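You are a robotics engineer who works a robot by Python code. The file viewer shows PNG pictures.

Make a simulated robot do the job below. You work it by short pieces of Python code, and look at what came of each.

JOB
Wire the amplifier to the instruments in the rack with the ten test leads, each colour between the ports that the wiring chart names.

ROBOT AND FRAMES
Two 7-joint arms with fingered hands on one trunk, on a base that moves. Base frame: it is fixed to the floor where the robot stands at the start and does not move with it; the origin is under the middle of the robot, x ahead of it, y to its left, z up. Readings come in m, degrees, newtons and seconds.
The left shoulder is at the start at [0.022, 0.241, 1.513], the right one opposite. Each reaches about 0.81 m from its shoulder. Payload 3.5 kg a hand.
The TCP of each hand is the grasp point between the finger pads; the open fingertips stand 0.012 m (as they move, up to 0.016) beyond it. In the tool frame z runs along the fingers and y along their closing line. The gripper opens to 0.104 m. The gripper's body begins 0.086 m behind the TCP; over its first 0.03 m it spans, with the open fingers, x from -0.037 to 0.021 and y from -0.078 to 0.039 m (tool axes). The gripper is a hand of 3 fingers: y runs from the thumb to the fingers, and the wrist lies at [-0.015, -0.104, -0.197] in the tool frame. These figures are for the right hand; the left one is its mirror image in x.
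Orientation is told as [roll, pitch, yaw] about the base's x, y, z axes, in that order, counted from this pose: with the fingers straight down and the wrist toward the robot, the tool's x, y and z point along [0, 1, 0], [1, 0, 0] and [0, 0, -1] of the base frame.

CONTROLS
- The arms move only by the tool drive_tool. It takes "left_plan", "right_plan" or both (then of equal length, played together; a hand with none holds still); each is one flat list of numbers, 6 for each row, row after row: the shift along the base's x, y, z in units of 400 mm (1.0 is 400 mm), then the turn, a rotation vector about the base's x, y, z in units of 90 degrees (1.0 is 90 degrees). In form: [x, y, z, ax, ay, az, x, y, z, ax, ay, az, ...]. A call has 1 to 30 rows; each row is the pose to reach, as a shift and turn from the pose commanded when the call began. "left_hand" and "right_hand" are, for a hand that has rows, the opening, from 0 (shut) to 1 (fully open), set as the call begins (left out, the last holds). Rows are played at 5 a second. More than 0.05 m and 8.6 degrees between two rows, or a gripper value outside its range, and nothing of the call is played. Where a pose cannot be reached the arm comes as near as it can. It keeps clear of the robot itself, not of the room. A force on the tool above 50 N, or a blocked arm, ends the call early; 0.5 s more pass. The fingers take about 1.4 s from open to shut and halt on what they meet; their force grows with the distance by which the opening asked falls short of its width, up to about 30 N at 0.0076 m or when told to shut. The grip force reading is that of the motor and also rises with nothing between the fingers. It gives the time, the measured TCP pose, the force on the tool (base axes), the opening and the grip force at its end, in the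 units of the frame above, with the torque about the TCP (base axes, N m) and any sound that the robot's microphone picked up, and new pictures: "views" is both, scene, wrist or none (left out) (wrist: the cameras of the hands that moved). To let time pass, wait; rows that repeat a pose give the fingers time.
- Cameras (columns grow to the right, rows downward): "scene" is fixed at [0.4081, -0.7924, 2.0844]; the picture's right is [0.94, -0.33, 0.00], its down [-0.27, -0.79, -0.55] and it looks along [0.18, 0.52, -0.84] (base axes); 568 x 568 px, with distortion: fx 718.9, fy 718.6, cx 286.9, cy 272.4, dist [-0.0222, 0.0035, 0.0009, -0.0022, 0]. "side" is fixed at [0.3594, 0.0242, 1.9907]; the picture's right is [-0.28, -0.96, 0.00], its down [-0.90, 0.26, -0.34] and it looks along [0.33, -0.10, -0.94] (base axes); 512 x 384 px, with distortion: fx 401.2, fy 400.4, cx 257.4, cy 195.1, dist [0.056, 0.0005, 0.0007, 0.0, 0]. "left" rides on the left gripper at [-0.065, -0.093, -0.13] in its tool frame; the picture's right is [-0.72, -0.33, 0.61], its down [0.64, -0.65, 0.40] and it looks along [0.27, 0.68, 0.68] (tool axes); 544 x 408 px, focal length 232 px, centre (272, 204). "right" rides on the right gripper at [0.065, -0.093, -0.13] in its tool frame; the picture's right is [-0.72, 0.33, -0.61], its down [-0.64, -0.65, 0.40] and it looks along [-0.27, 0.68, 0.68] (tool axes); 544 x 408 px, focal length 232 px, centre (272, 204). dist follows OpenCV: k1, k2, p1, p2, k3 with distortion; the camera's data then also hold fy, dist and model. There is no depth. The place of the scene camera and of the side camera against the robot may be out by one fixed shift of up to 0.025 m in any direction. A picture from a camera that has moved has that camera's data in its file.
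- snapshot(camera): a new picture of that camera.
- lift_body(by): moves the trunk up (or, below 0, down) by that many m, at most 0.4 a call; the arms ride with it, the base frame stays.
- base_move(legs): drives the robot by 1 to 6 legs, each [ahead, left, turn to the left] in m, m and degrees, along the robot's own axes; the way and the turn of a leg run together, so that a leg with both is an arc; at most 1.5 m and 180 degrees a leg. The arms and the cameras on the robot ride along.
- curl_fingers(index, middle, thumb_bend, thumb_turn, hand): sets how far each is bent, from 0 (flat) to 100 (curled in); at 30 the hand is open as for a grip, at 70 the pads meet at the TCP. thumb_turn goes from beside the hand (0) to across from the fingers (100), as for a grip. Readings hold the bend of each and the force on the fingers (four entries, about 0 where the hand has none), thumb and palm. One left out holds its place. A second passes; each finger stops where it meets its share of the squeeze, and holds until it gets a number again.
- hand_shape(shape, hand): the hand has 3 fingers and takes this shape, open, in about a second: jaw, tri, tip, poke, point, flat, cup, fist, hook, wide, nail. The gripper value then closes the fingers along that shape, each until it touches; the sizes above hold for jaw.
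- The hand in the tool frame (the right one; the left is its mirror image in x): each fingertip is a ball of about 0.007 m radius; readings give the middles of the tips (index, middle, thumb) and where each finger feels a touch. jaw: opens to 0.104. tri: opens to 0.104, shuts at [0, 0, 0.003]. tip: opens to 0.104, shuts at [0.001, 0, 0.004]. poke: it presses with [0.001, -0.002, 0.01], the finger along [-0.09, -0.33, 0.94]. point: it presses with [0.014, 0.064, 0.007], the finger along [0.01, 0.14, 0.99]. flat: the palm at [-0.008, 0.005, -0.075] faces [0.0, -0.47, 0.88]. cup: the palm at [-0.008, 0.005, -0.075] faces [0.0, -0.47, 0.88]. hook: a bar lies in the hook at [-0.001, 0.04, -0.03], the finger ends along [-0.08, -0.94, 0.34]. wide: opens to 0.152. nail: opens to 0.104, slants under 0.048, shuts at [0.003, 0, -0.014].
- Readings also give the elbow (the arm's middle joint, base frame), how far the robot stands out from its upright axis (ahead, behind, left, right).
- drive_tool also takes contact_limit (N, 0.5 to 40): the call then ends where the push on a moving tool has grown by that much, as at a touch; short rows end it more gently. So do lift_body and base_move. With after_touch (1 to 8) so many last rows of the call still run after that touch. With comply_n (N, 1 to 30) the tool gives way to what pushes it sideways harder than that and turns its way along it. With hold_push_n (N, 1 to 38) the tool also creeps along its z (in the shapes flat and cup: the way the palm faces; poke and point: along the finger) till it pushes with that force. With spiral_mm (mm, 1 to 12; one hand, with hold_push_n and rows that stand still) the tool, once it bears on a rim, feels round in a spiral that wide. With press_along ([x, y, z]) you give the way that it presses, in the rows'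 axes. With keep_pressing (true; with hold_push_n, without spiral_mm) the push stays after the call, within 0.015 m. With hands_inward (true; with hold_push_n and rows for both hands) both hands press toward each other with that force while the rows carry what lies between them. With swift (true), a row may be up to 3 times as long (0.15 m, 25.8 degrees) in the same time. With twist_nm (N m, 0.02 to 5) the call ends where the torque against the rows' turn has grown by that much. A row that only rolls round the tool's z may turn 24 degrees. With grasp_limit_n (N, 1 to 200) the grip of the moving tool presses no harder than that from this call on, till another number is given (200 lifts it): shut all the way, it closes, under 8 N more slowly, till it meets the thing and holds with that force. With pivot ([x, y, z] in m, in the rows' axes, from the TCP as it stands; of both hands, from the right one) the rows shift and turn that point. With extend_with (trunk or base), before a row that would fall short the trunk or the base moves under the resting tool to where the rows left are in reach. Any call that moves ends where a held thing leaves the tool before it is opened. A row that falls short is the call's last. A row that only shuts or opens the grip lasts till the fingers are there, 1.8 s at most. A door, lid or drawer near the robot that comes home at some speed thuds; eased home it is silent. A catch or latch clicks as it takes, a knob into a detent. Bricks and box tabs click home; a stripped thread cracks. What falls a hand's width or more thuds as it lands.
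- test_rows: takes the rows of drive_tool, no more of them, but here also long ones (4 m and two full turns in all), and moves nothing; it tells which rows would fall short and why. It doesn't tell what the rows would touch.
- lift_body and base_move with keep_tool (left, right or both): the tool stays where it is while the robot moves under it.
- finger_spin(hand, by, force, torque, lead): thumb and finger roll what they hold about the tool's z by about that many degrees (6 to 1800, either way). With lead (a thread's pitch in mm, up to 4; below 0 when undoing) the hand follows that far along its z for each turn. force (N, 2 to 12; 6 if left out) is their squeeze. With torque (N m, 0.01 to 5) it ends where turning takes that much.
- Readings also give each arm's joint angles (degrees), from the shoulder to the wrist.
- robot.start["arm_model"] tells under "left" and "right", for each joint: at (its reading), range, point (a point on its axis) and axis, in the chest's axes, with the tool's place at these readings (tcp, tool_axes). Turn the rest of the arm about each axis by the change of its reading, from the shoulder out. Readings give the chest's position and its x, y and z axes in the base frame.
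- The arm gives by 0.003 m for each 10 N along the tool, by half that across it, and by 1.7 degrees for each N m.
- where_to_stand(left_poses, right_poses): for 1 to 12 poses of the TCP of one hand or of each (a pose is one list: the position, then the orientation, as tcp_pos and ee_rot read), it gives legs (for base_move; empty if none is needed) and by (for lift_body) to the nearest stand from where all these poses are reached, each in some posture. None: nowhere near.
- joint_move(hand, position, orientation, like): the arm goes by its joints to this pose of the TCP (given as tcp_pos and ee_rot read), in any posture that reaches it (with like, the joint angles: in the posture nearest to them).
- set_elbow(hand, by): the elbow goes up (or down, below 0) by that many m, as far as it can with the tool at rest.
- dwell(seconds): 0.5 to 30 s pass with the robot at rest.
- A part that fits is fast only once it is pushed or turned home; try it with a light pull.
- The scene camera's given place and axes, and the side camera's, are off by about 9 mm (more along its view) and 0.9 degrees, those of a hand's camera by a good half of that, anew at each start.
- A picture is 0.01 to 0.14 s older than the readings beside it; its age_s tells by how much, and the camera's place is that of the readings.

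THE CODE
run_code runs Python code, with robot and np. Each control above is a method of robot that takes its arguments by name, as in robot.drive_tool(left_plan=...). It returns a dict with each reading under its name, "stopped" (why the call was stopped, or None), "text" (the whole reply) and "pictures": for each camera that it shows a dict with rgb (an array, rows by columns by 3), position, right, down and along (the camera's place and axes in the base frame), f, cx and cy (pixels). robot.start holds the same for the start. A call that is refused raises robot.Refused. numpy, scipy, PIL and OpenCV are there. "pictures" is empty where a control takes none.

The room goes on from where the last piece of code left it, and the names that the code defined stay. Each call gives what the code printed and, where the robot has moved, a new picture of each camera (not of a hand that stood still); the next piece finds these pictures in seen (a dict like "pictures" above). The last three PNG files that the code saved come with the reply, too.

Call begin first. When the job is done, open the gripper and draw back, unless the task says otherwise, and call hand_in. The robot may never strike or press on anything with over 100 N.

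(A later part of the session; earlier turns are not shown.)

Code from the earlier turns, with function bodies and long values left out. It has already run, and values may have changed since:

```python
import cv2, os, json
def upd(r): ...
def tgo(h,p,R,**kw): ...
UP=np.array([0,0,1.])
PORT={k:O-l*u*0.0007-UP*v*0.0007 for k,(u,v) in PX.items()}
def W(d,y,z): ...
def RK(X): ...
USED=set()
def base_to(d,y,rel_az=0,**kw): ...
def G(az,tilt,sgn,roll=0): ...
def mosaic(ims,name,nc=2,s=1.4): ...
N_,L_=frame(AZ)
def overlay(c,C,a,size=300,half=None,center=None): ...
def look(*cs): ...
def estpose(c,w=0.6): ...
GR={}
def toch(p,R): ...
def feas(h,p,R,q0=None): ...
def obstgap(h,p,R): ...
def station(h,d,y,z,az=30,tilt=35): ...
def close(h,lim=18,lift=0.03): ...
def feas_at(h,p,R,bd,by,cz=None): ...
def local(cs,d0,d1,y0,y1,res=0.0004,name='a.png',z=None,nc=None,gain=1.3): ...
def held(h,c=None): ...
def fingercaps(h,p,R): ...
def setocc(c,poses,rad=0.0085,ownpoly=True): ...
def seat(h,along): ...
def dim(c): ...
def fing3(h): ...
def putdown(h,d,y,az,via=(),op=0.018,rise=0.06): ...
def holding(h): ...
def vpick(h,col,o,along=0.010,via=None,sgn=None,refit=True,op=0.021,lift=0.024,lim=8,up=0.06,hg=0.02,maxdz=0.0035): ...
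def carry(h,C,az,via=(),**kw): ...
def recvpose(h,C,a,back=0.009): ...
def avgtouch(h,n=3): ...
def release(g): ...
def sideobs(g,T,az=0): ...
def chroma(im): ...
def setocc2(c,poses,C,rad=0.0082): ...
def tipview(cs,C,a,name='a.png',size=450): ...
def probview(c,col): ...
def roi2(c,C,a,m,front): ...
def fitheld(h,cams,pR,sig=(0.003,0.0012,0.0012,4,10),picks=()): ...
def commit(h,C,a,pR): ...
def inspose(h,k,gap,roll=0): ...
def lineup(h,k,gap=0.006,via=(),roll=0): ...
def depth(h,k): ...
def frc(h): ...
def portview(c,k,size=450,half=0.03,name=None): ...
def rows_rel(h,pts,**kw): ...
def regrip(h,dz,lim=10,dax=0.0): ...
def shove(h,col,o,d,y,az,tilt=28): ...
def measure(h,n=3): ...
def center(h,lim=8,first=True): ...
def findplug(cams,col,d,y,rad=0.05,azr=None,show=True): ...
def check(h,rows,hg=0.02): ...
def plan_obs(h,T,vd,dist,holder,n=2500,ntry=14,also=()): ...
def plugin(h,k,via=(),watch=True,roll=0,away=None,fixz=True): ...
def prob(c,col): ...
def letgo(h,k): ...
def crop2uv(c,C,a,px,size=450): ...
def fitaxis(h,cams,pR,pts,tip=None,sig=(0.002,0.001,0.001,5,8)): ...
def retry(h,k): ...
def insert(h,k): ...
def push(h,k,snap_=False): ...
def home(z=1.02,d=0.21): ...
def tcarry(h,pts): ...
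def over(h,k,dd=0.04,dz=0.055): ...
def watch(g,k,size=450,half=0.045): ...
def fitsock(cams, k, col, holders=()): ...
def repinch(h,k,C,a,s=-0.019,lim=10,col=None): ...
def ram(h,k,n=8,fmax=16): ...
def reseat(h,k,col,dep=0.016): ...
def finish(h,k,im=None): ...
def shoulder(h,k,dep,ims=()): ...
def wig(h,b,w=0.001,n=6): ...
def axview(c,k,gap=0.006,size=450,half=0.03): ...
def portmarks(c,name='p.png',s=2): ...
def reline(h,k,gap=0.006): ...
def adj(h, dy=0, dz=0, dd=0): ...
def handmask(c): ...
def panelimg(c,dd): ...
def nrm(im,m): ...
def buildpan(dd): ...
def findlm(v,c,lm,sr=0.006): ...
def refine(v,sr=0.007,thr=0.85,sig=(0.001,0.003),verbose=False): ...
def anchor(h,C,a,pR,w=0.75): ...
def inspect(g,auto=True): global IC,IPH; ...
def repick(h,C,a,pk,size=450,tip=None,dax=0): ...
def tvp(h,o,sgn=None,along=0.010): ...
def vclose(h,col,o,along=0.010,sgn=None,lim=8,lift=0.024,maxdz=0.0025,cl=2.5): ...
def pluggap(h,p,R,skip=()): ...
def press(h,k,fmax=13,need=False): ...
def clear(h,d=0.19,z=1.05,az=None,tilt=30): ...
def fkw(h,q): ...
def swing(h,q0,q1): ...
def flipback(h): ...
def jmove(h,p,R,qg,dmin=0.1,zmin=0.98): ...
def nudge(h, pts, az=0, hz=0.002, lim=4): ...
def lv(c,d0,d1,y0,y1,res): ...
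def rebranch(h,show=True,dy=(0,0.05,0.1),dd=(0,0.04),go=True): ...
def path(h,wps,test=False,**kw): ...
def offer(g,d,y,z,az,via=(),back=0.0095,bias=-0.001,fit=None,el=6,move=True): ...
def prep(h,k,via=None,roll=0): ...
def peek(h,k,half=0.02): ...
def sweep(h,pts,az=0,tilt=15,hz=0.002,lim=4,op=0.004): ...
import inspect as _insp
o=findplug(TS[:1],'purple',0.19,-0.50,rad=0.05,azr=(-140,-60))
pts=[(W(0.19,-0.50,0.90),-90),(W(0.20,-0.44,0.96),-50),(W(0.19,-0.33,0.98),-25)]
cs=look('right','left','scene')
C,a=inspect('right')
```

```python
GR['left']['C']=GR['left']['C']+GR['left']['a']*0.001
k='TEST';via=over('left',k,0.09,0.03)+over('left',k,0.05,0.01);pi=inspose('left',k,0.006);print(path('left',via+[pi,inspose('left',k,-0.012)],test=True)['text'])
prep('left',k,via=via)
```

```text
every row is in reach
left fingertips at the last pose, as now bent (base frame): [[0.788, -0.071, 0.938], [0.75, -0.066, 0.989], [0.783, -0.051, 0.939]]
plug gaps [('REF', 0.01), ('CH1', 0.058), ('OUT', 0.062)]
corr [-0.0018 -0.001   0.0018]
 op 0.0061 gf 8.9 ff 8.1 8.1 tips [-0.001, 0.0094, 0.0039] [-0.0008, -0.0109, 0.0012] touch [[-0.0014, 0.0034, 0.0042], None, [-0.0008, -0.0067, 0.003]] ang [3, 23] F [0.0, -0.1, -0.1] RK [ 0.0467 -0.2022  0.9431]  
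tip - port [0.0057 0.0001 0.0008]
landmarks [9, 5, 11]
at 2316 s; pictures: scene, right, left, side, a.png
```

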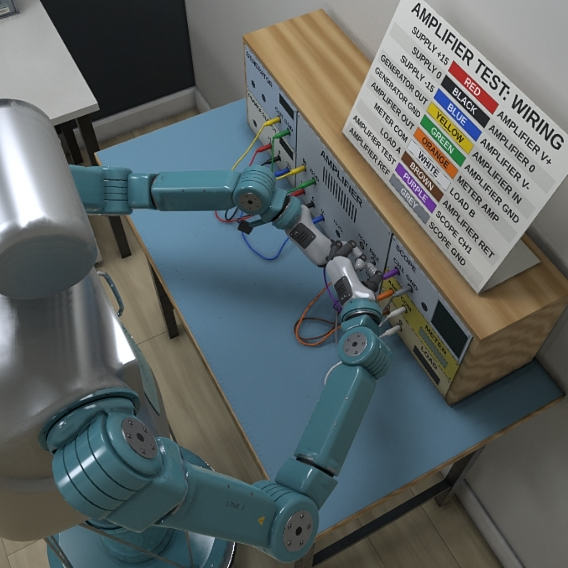

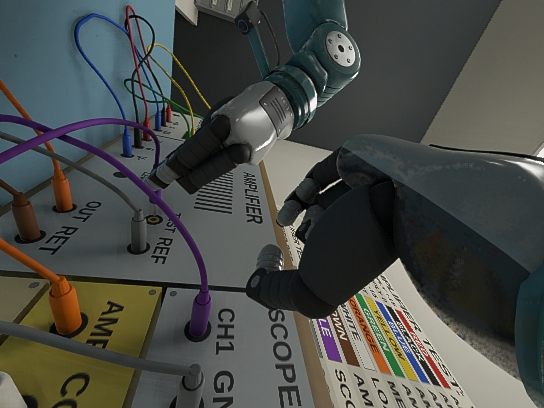

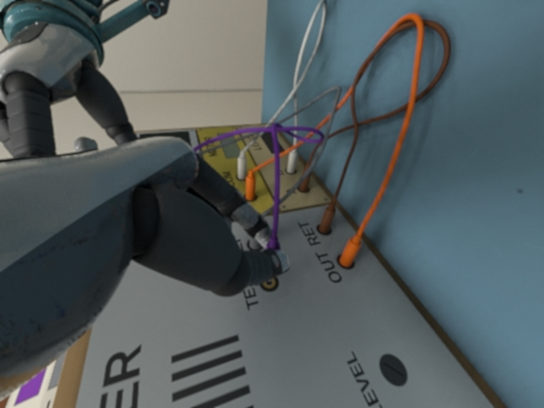

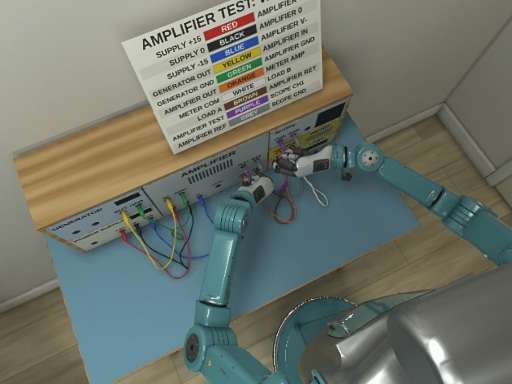

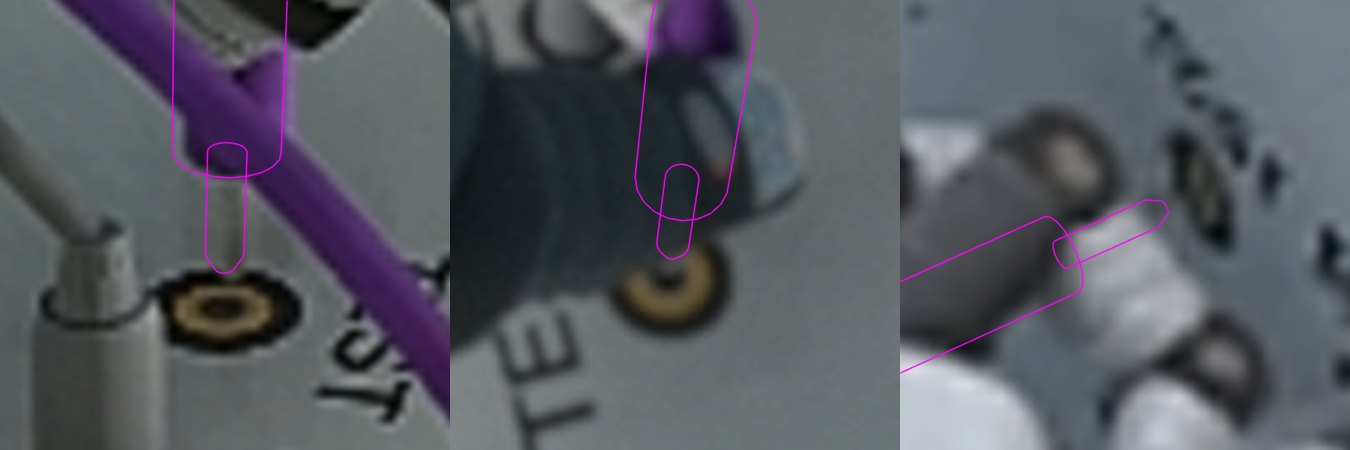

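```python
adj('left',0,0.0007,-0.0005)
finish('left','TEST')
```

```text
first touch [-0.0069 -0.0002  0.0002] [-0.7 -0.   0.6] 
nudge [-0.008  -0.0001 -0.    ] [2.9 0.2 0. ] [-12, 20] 
 op 0.0 gf 9.9 ff 0.0 0.0 tips [-0.0023, 0.0029, 0.004] [-0.0006, -0.0082, 0.0028] touch None ang None F [-0.43, -0.41, 0.1] RK [ 0.0475 -0.2009  0.9431]  
  press [-0.0072 -0.0003  0.0012] [ 4.7 -1.2  1.5] 0.0 0.1 
  press [-0.0096 -0.0018  0.0013] [ 8.5 -0.4  1.3] 0.1 0.6 
  press [-0.0134 -0.0025  0.0015] [ 9.4 -0.6  1.6] 0.1 1.0 
  press [-0.0162 -0.0011  0.0032] [ 7.1 -2.2  2.7] 0.1 9.1 snap
  press [-0.0165 -0.0011  0.0027] [13.3 -1.1  4.4] 0.0 15.3 
SNAP
at 2342 s; pictures: scene, left, side, b.png
```

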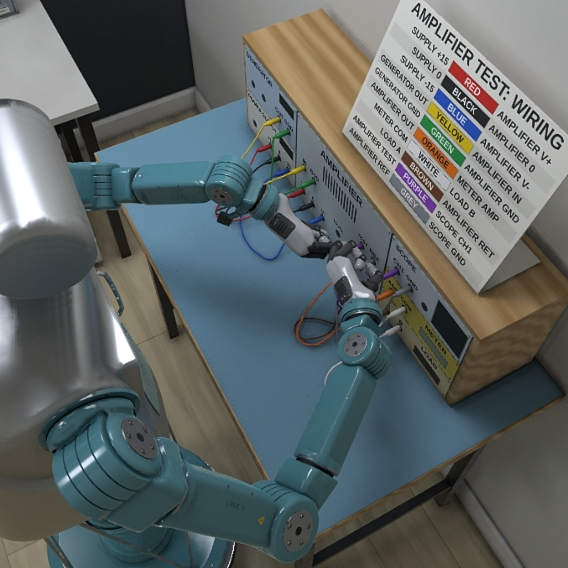

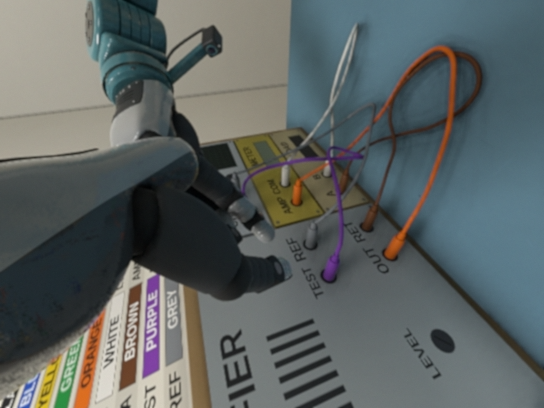

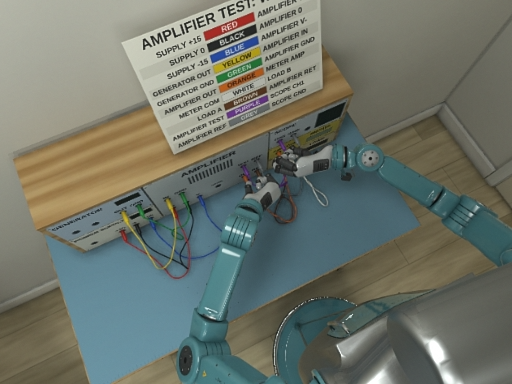

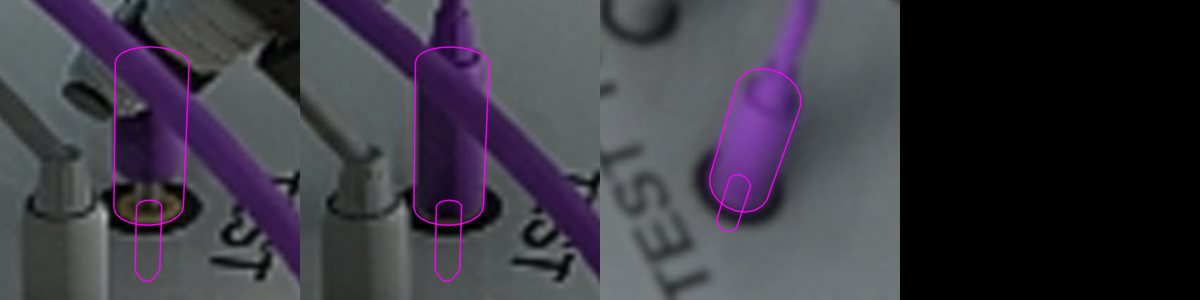

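```python
clear('left',z=1.02)
c1=look('right')[0]
print({k:np.round(RK(PORT[k])[1:],3).tolist() for k in PORT}, len(USED))
tgo('right',W(0.15,-0.46,1.03),G(10,45,1))
c2=look('right')[0]
def pv(c,k,size=260,half=0.028):
    im=np.ascontiguousarray(portview(c,k,size,half));cv2.putText(im,k,(4,18),0,0.6,(255,255,0),2);return im
ks=['TEST','REF','OUT','RET','CH1','SG','MA','MC','LA','LB']
mosaic([pv(c1,k) for k in ks[:5]]+[pv(c2,k) for k in ks[5:]],'a.png',5,2)
```

```text
{'S+': [0.182, 0.864], 'S0': [0.14, 0.864], 'S-': [0.098, 0.864], 'V+': [0.028, 0.864], 'A0': [-0.014, 0.864], 'V-': [-0.055, 0.864], 'OUT': [-0.201, 0.864], 'RET': [-0.243, 0.864], 'LA': [-0.313, 0.856], 'LB': [-0.355, 0.855], 'IN': [0.028, 0.94], 'AG': [-0.014, 0.94], 'TEST': [-0.201, 0.94], 'REF': [-0.243, 0.94], 'MA': [-0.313, 0.926], 'MC': [-0.355, 0.926], 'CH1': [-0.313, 0.998], 'SG': [-0.355, 0.998], 'GO': [0.14, 0.984], 'GG': [0.098, 0.984]} 20
at 2345 s; pictures: scene, right, left, side
```

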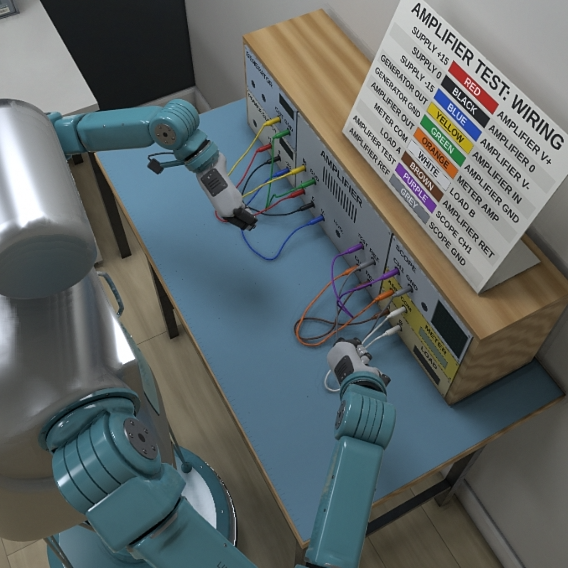

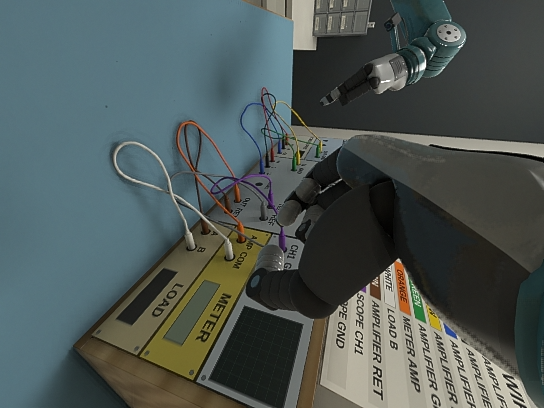

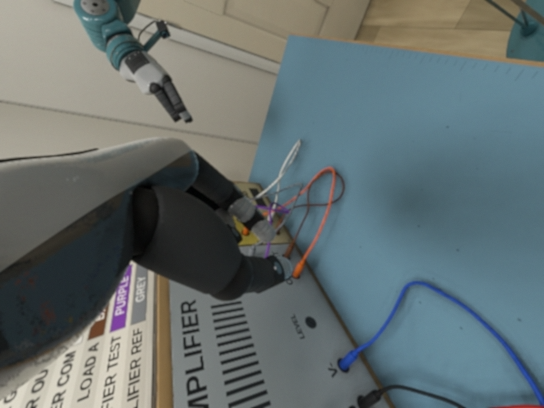

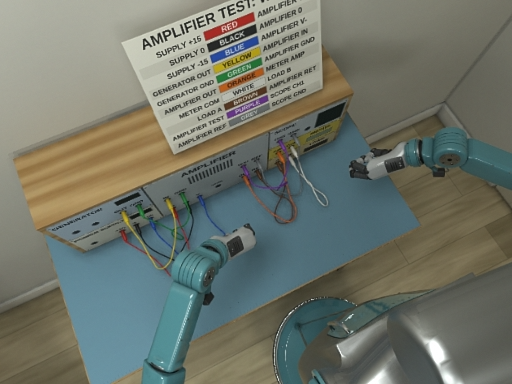

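```python
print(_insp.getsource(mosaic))
mosaic([pv(c1,k) for k in ks[:5]]+[pv(c2,k) for k in ks[5:]],'a.png',5,1)
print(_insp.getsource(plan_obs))
```

```text
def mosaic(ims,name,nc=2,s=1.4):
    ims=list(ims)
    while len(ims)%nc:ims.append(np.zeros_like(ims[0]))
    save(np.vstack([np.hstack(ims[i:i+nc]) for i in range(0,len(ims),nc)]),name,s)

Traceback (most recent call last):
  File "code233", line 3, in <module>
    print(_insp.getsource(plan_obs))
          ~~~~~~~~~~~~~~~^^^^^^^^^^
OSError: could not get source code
at 2345 s; pictures: a.png
```

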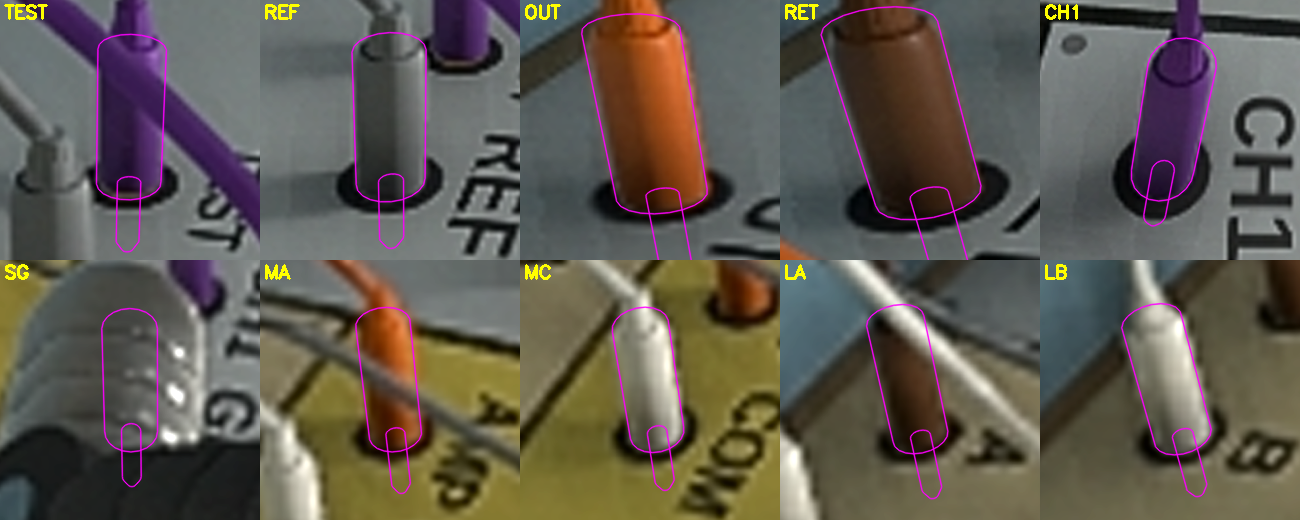

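```python
def raw(c,k,size=300,half=0.016):
    P=PORT[k]-N_*0.004;v=P-c['position'];z=v@c['along'];u0=c['cx']+c['f']*(v@c['right'])/z;v0=c['cy']+c['f']*(v@c['down'])/z
    hp=half*c['f']/z;M=np.array([[size/2/hp,0,size/2-u0*size/2/hp],[0,size/2/hp,size/2-v0*size/2/hp]])
    im=cv2.warpAffine(np.ascontiguousarray(c['rgb']),M,(size,size),flags=cv2.INTER_CUBIC);im=np.ascontiguousarray(np.clip(im*1.3,0,255).astype(np.uint8));cv2.putText(im,k,(4,18),0,0.6,(255,255,0),2);return im
mosaic([raw(c1,k) for k in ['TEST','REF','OUT','RET']],'c.png',4,1)
reseat('left','TEST','purple',dep=0.015)
```

```text
op 0.0003 gf 6.4 ff 1.3 1.9 tips [-0.0004, 0.0075, 0.0046] [-0.0004, -0.0064, 0.0028] touch [[0.003, 0.0056, 0.0087], None, [0.0027, -0.0028, 0.0079]] ang [65, 55] F [-0.51, -0.18, 0.02] RK [ 0.0385 -0.2011  0.9422]  
  press [-0.0158 -0.0006 -0.0013] [7.4 1.8 0.8] 8.0 3.3 
  press [-0.0159  0.0013 -0.0006] [11.4  0.1  1. ] 11.9 3.2 
  press [-0.0161  0.0008 -0.0007] [15.3  0.8  0.7] 14.9 4.3
at 2363 s; pictures: scene, left, side, c.png
```

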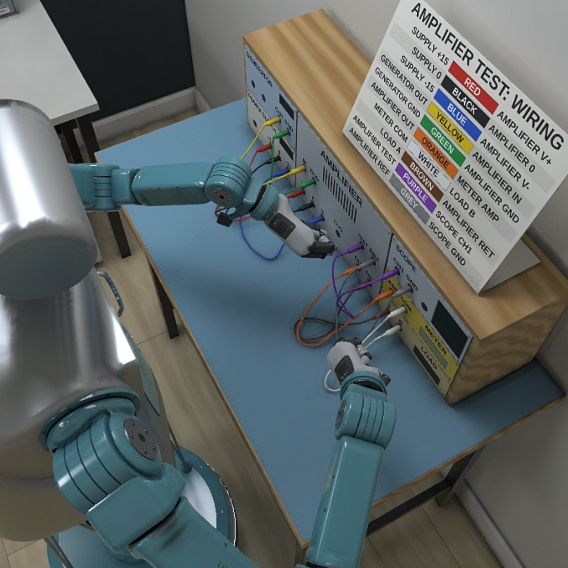

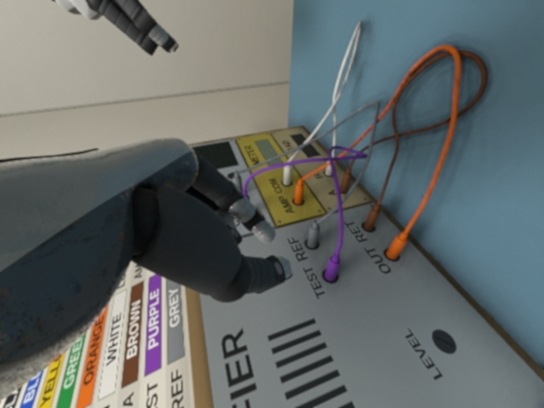

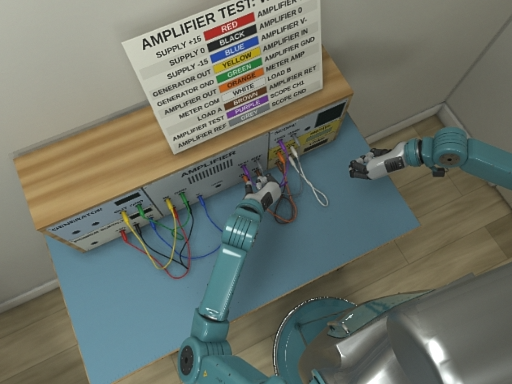

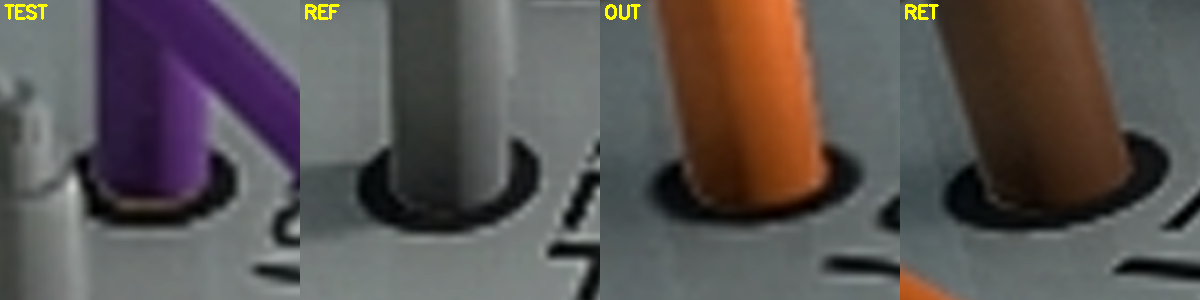

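```python
clear('left',z=1.02)
P1=estpose(c1);print(RK(P1[0]))
path('right',[(P1[0]-N_*0.04+UP*0.02,P1[1]),P1],hg=0.01)
c3=look('right')[0]
mosaic([raw(c1,'TEST')]+[raw(c3,k) for k in ['TEST','REF','OUT','RET','CH1','MA','V-']],'a.png',4,1)
```

```text
[ 0.0499 -0.2803  1.0369]
at 2366 s; pictures: scene, right, left, side, a.png
```

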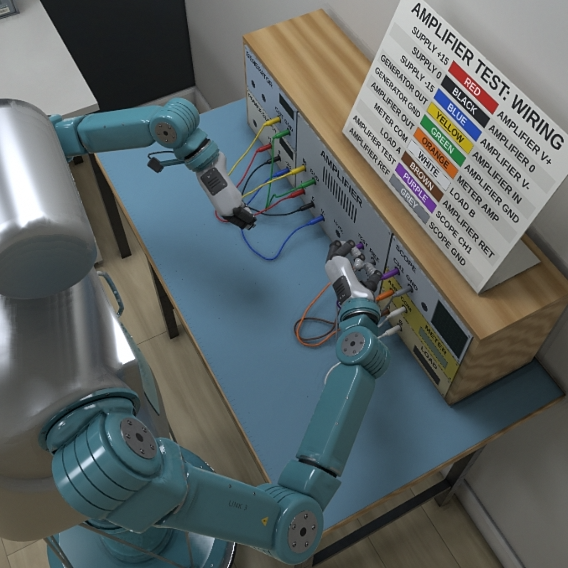

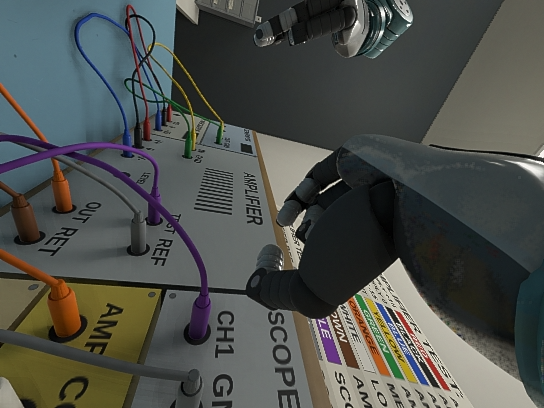

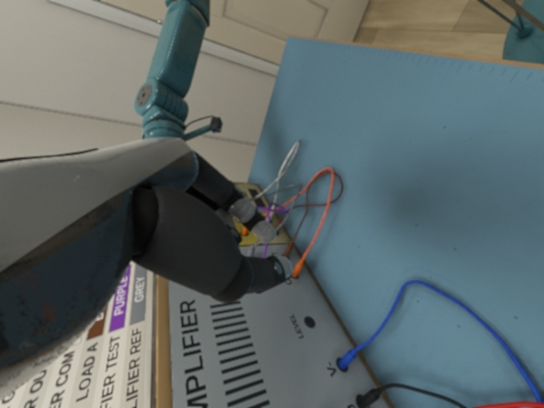

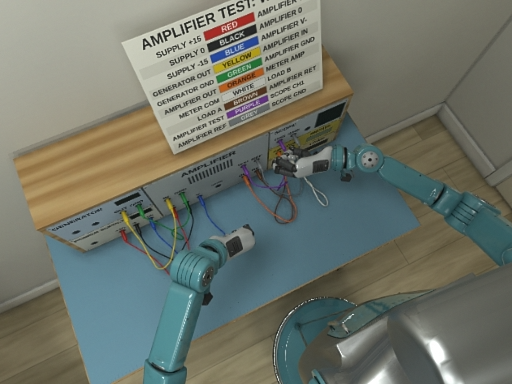

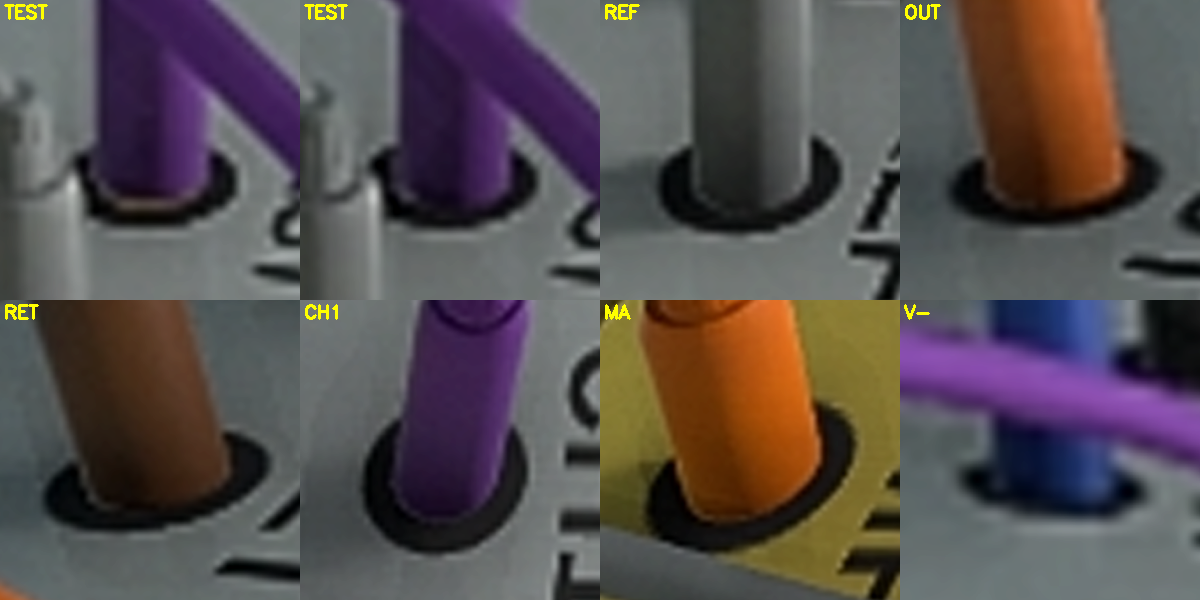

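```python
print(RK(c3['position']))
path('right',[(P1[0]-N_*0.02+UP*0.015-L_*0.05,P1[1]),(P1[0]-L_*0.125-N_*0.005,P1[1])],hg=0.01)
c4=look('right')[0]
mosaic([raw(c4,k) for k in ['CH1','SG','MA','MC','LA','LB']],'a.png',3,1)
```

```text
[ 0.1547 -0.4059  0.9938]
at 2367 s; pictures: scene, right, side, a.png
```

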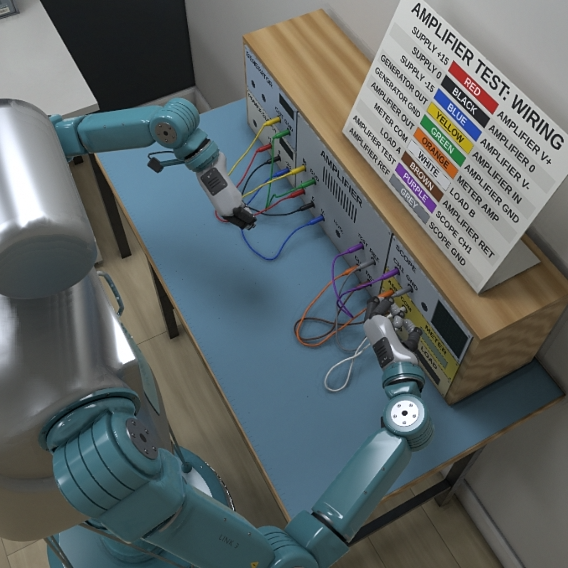

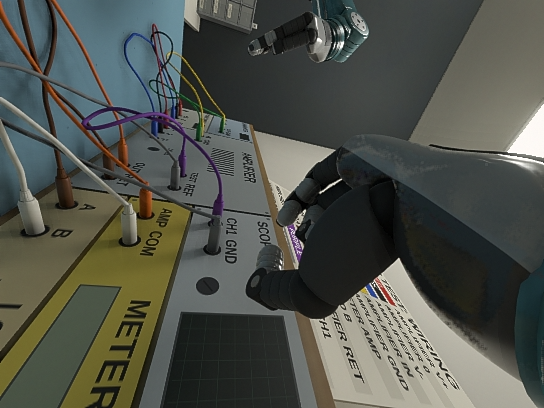

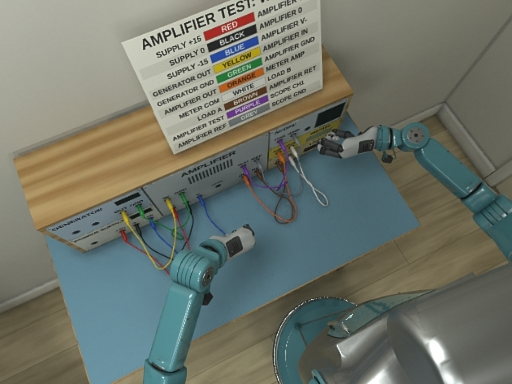

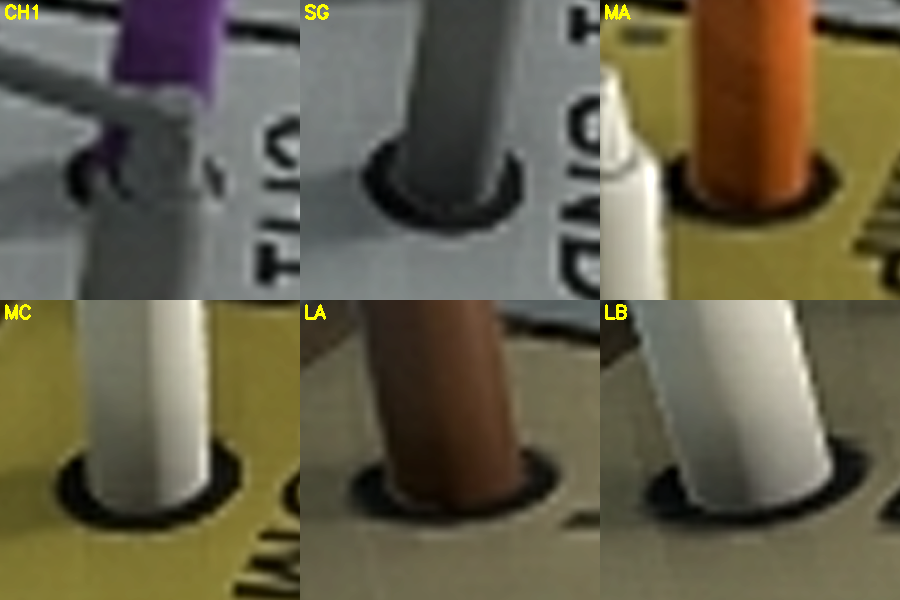

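```python
clear('right',d=0.24,z=1.03);clear('left',d=0.24,z=1.03)
base_to(0.617,0.0)
Q=(P1[0]+L_*0.175+UP*0.0,P1[1])
print(path('right',[(Q[0]-N_*0.06+UP*0.02,Q[1]),Q],test=True)['text'])
path('right',[(Q[0]-N_*0.06+UP*0.02,Q[1]),Q],hg=0.01)
c5=look('right')[0];print(c5['nlm'])
mosaic([raw(c5,k) for k in ['V-','A0','V+','AG','IN','S-']],'a.png',3,1)
```

```text
base [ 0.6172 -0.0028  0.    ] 0.2901754768254783 None
every row is in reach
right fingertips at the last pose, as now bent (base frame): [[0.73, 0.034, 1.047], [0.721, -0.004, 1.059], [0.746, 0.005, 1.034]]
8
at 2376 s; pictures: scene, right, left, side, a.png
```

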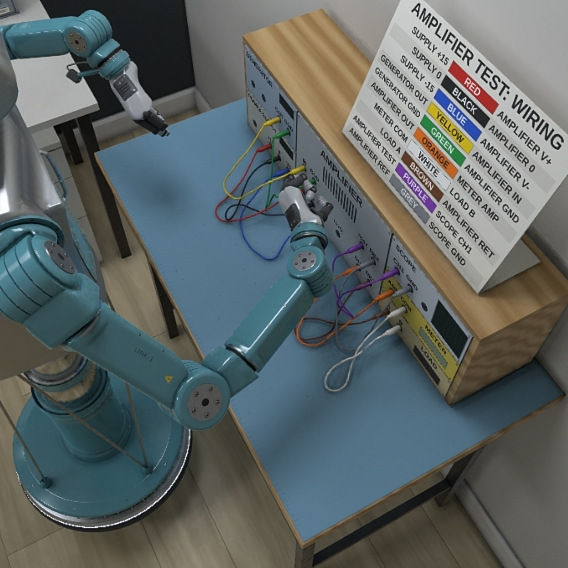

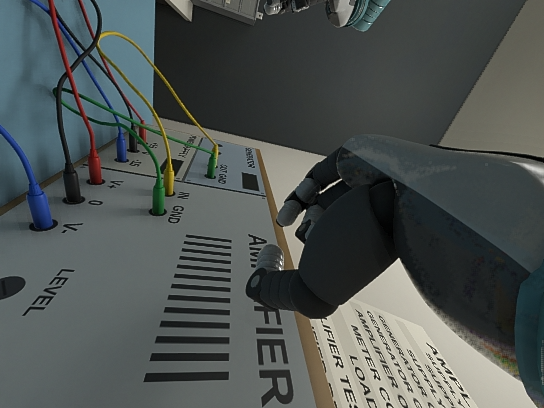

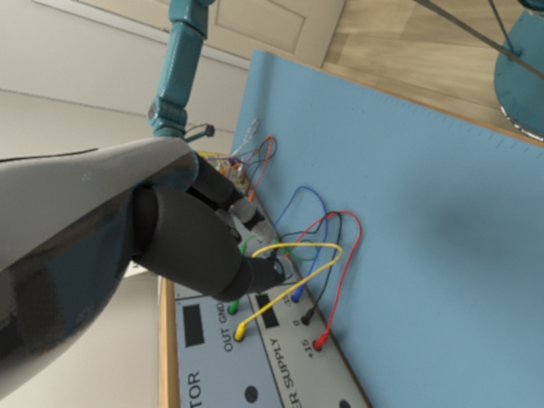

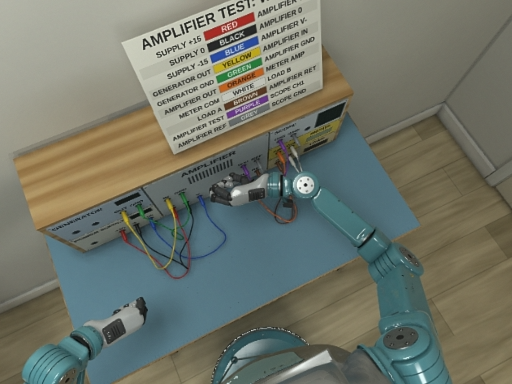

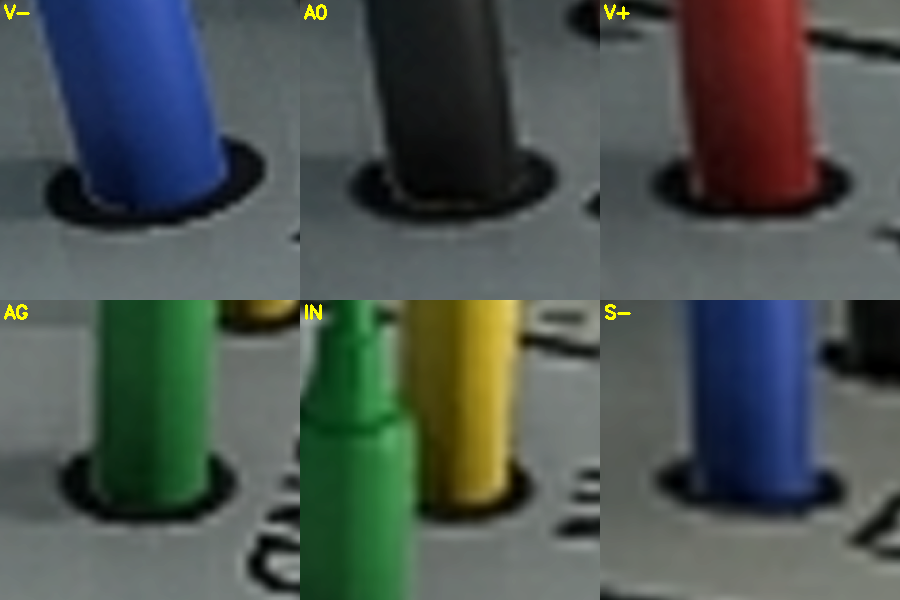

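```python
Q2=(P1[0]+L_*0.24+UP*0.005,P1[1]);Q3=(P1[0]+L_*0.335+UP*0.02-N_*0.01,P1[1])
print(path('right',[Q2,Q3],test=True)['text'])
path('right',[Q2],hg=0.01);c6=look('right')[0]
path('right',[Q3],hg=0.01);c7=look('right')[0];print(c6['nlm'],c7['nlm'])
mosaic([raw(c6,k) for k in ['A0','V+','IN','S-']]+[raw(c7,k) for k in ['S0','S+','GG','GO']],'a.png',4,1)
```

```text
every row is in reach
right fingertips at the last pose, as now bent (base frame): [[0.691, 0.191, 1.067], [0.682, 0.153, 1.079], [0.707, 0.161, 1.054]]
14 8
at 2378 s; pictures: scene, right, side, a.png
```

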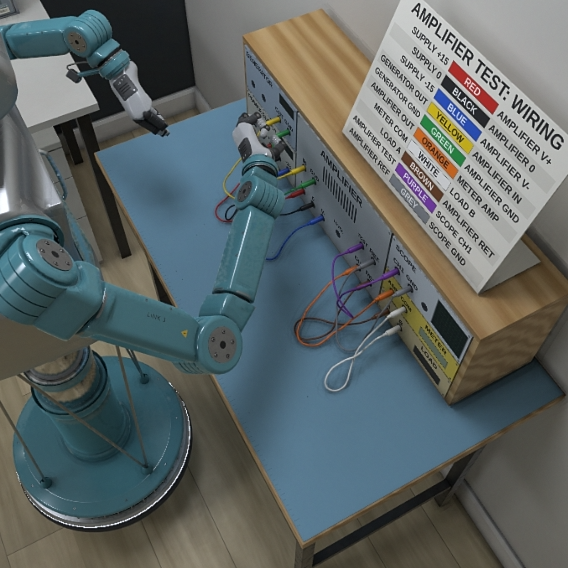

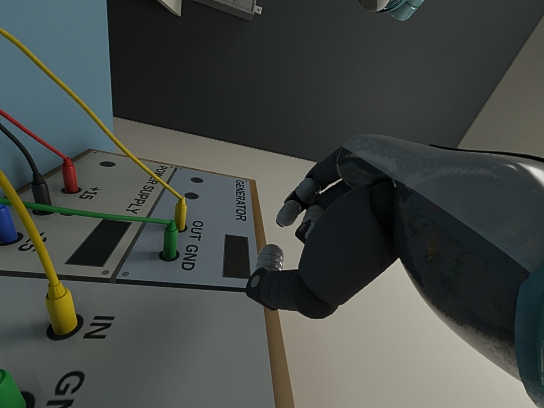

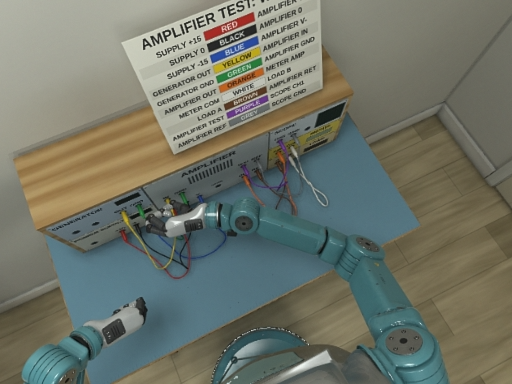

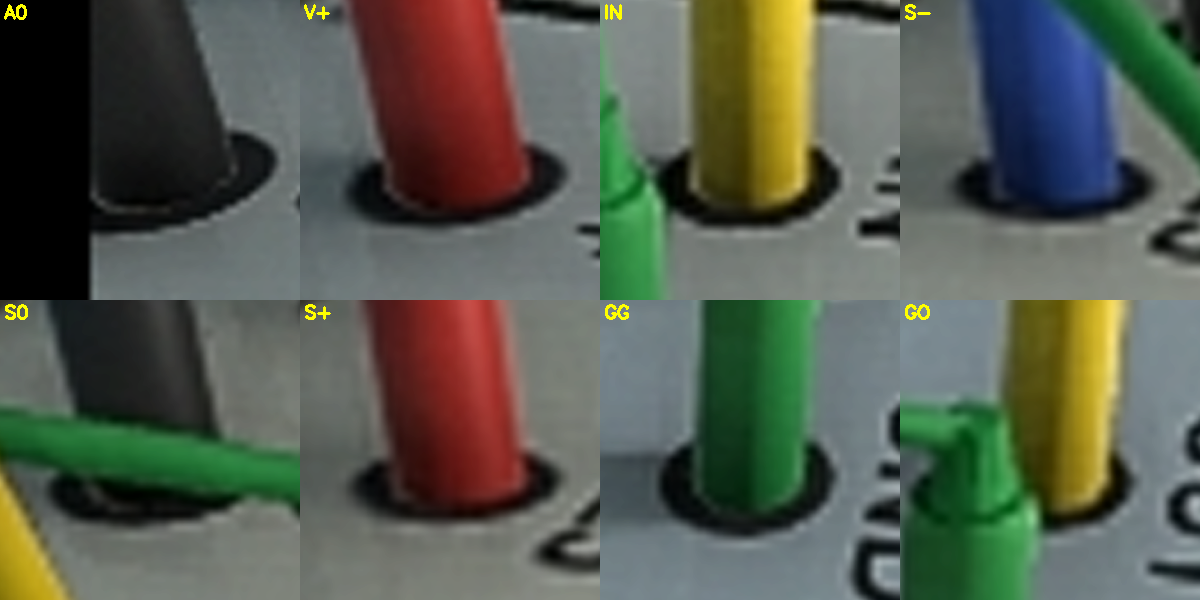

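```python
path('right',[(Q3[0]-N_*0.07+UP*0.02,Q3[1])],hg=0.01)
clear('right',d=0.26,z=1.03)
base_to(0.74,0.0)
for h in('left','right'):
    upd(robot.hand_shape(shape='jaw',hand=h))
r=robot.dwell(seconds=3);print(r['text'][:900])
c=robot.snapshot(camera='scene')['pictures']['scene']['rgb'];s=robot.snapshot(camera='side')['pictures']['side']['rgb']
from PIL import Image
Image.fromarray(c[0:300,330:568]).resize((952,1200),Image.LANCZOS).save('a.png')
Image.fromarray(s[110:290,90:350]).resize((1300,900),Image.LANCZOS).save('b.png')
mosaic([raw(c6,'S0'),raw(c5,'S0')],'c.png',2,1)
```

```text
base [ 0.7362 -0.0039  0.    ] 0.19017547682547864 None
t: 2387.9
left_tcp_pos: [0.3928, 0.2586, 1.031]
left_ee_rot: [29.8, -0.2, -84.5]
left_force: [0.5, 1.0, 0.2]
left_mean force: [-0.08, 0.11, 0.08]
left_ft_torque: [0.0, -0.01, 0.05]
left_opening: 0.1028
left_finger_force: 0.1
left_shape: jaw
left_bend: [31.0, 30.0, 30.0, 97.0]
left_finger forces: [0.0, 0.0, 0.0, 0.0, 0.0, 0.0]
left_fingertips: [[-0.0061, 0.0566, 0.0023], [0.0113, 0.059, 0.0043], [-0.0003, -0.0585, 0.0019]]
left_joint angles: [18.3, 56.5, -18.4, 135.8, 73.6, -65.8, -54.6]
left_elbow: [0.0797, 0.5065, 1.1198]
right_tcp_pos: [0.4392, -0.1136, 1.0286]
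right_ee_rot: [-29.8, -0.4, 105.4]
right_force: [-0.3, -0.6, -0.3]
right_mean force: [0.03, -0.07, 0.05]
right_ft_torque: [0.02, 0.0, 0.0]
right_opening: 0.0979
right_finger_force: 0.0
right_shape: jaw
right_bend: [32.0, 30.0, 34.0, 97.0]
right_finger forces: [0.1, 0.0, 0.1, 0.1, 0.0, 0.0]
right_fingertips: [[0.0064, 0.0552, 0.0
at 2389 s; pictures: scene, right, left, side, a.png, b.png, c.png
```

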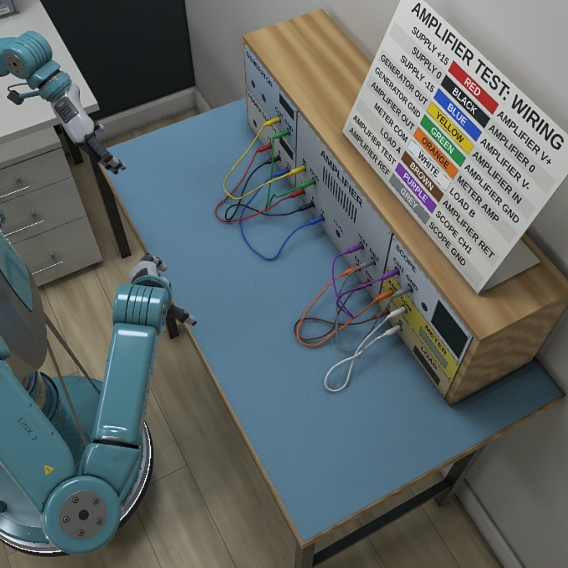

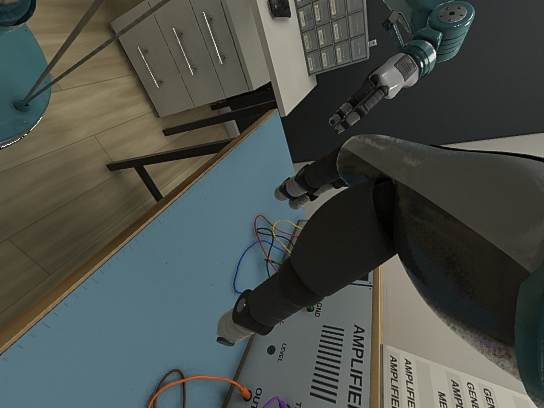

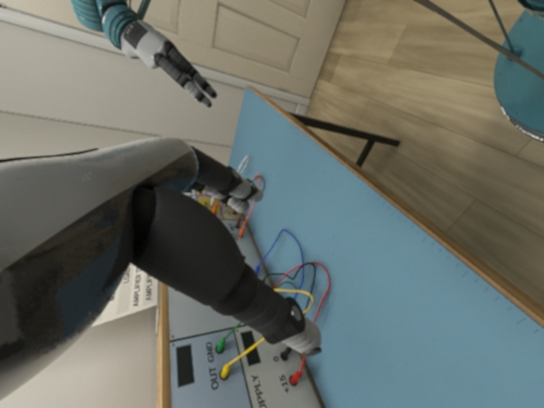

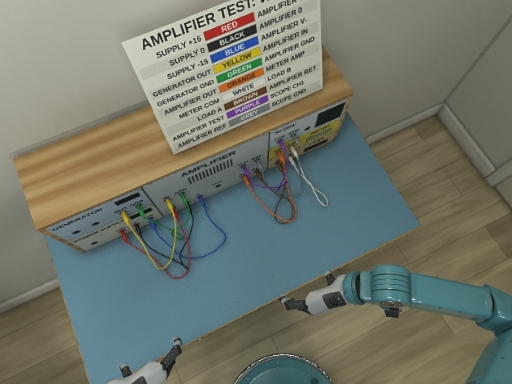

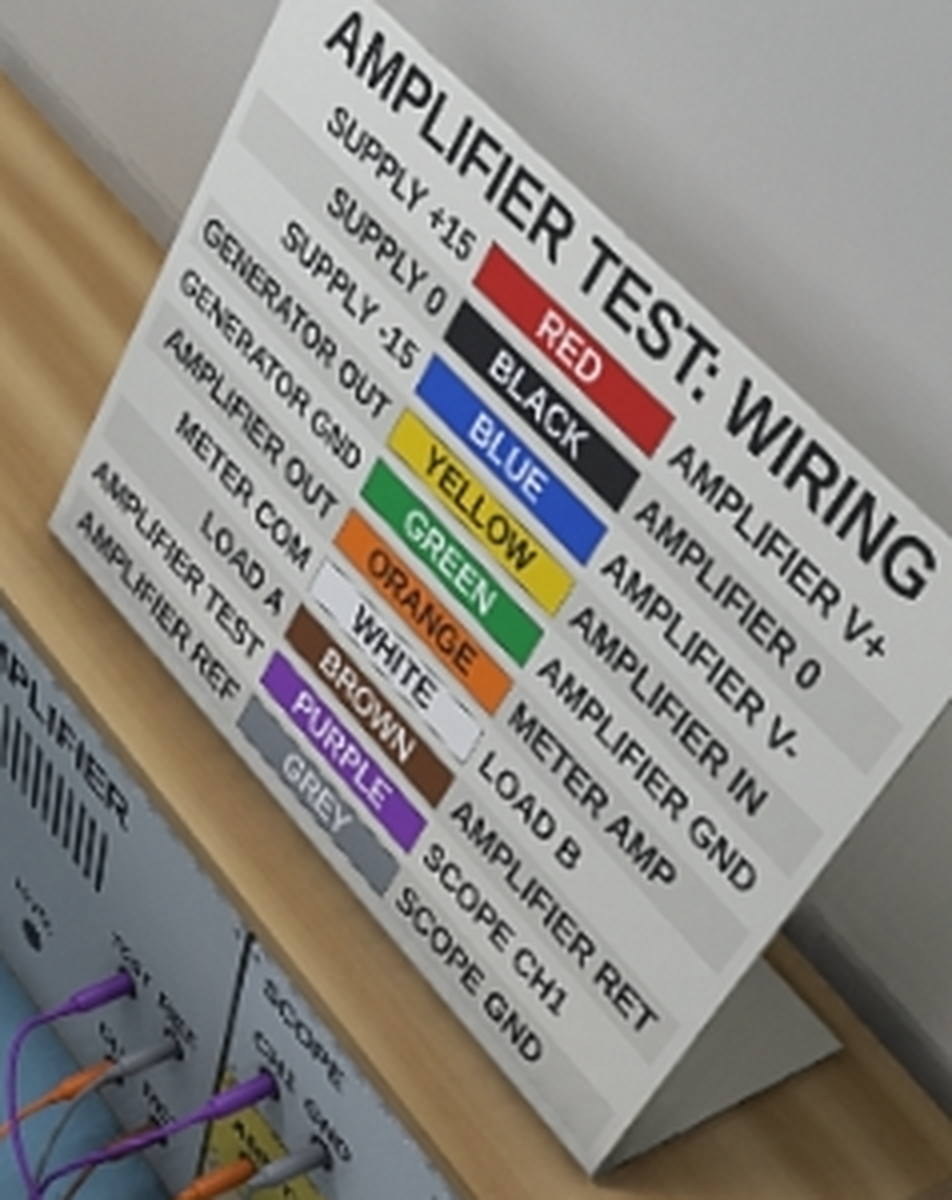

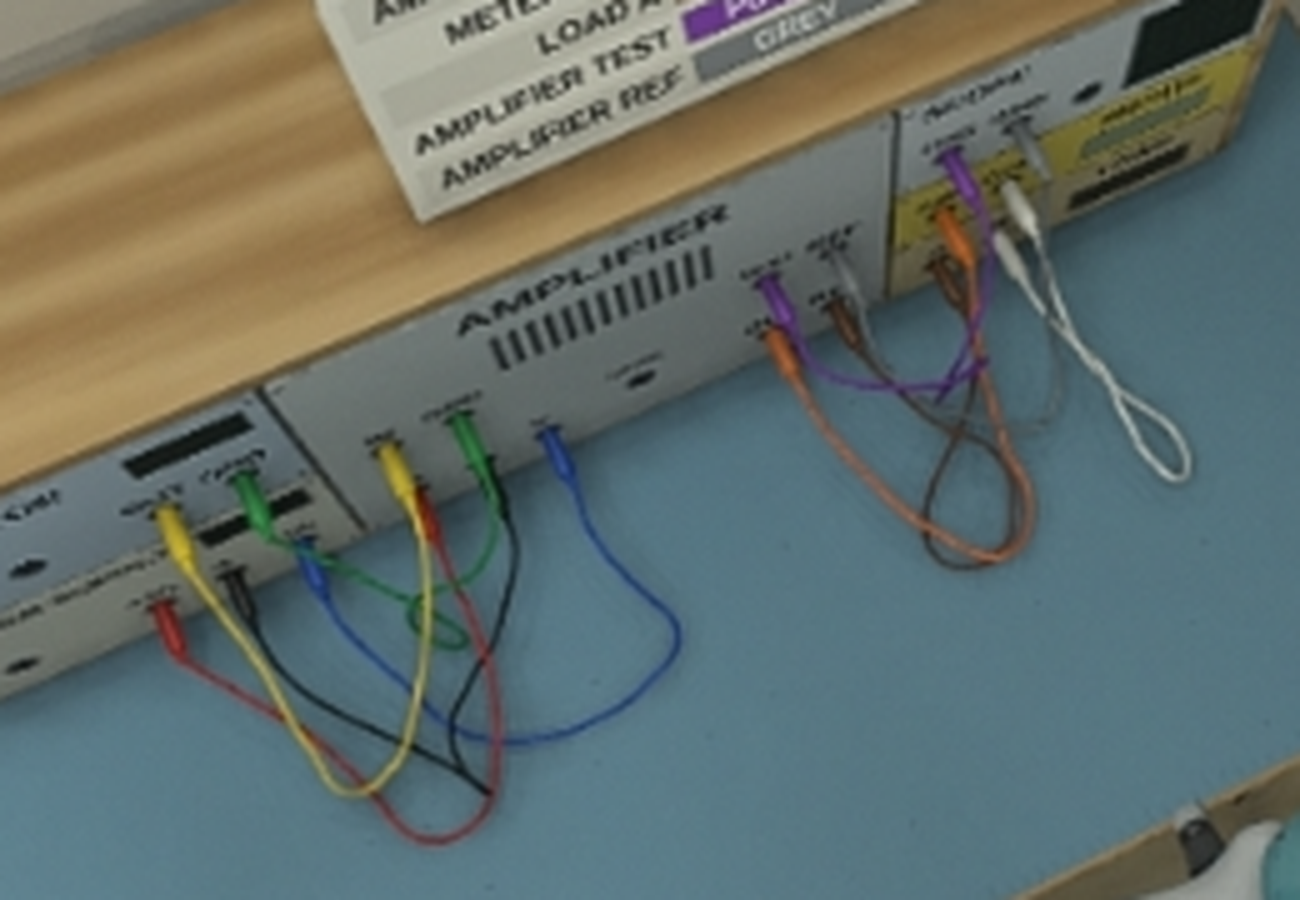

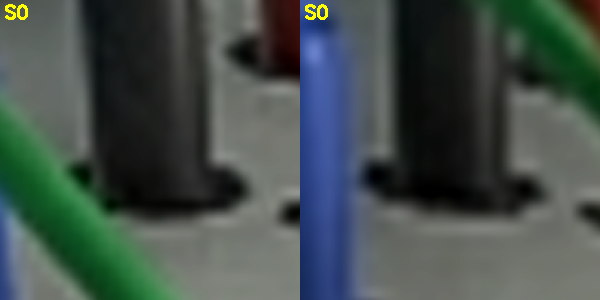

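Request:
hand_in()

```text
Handed in.
```

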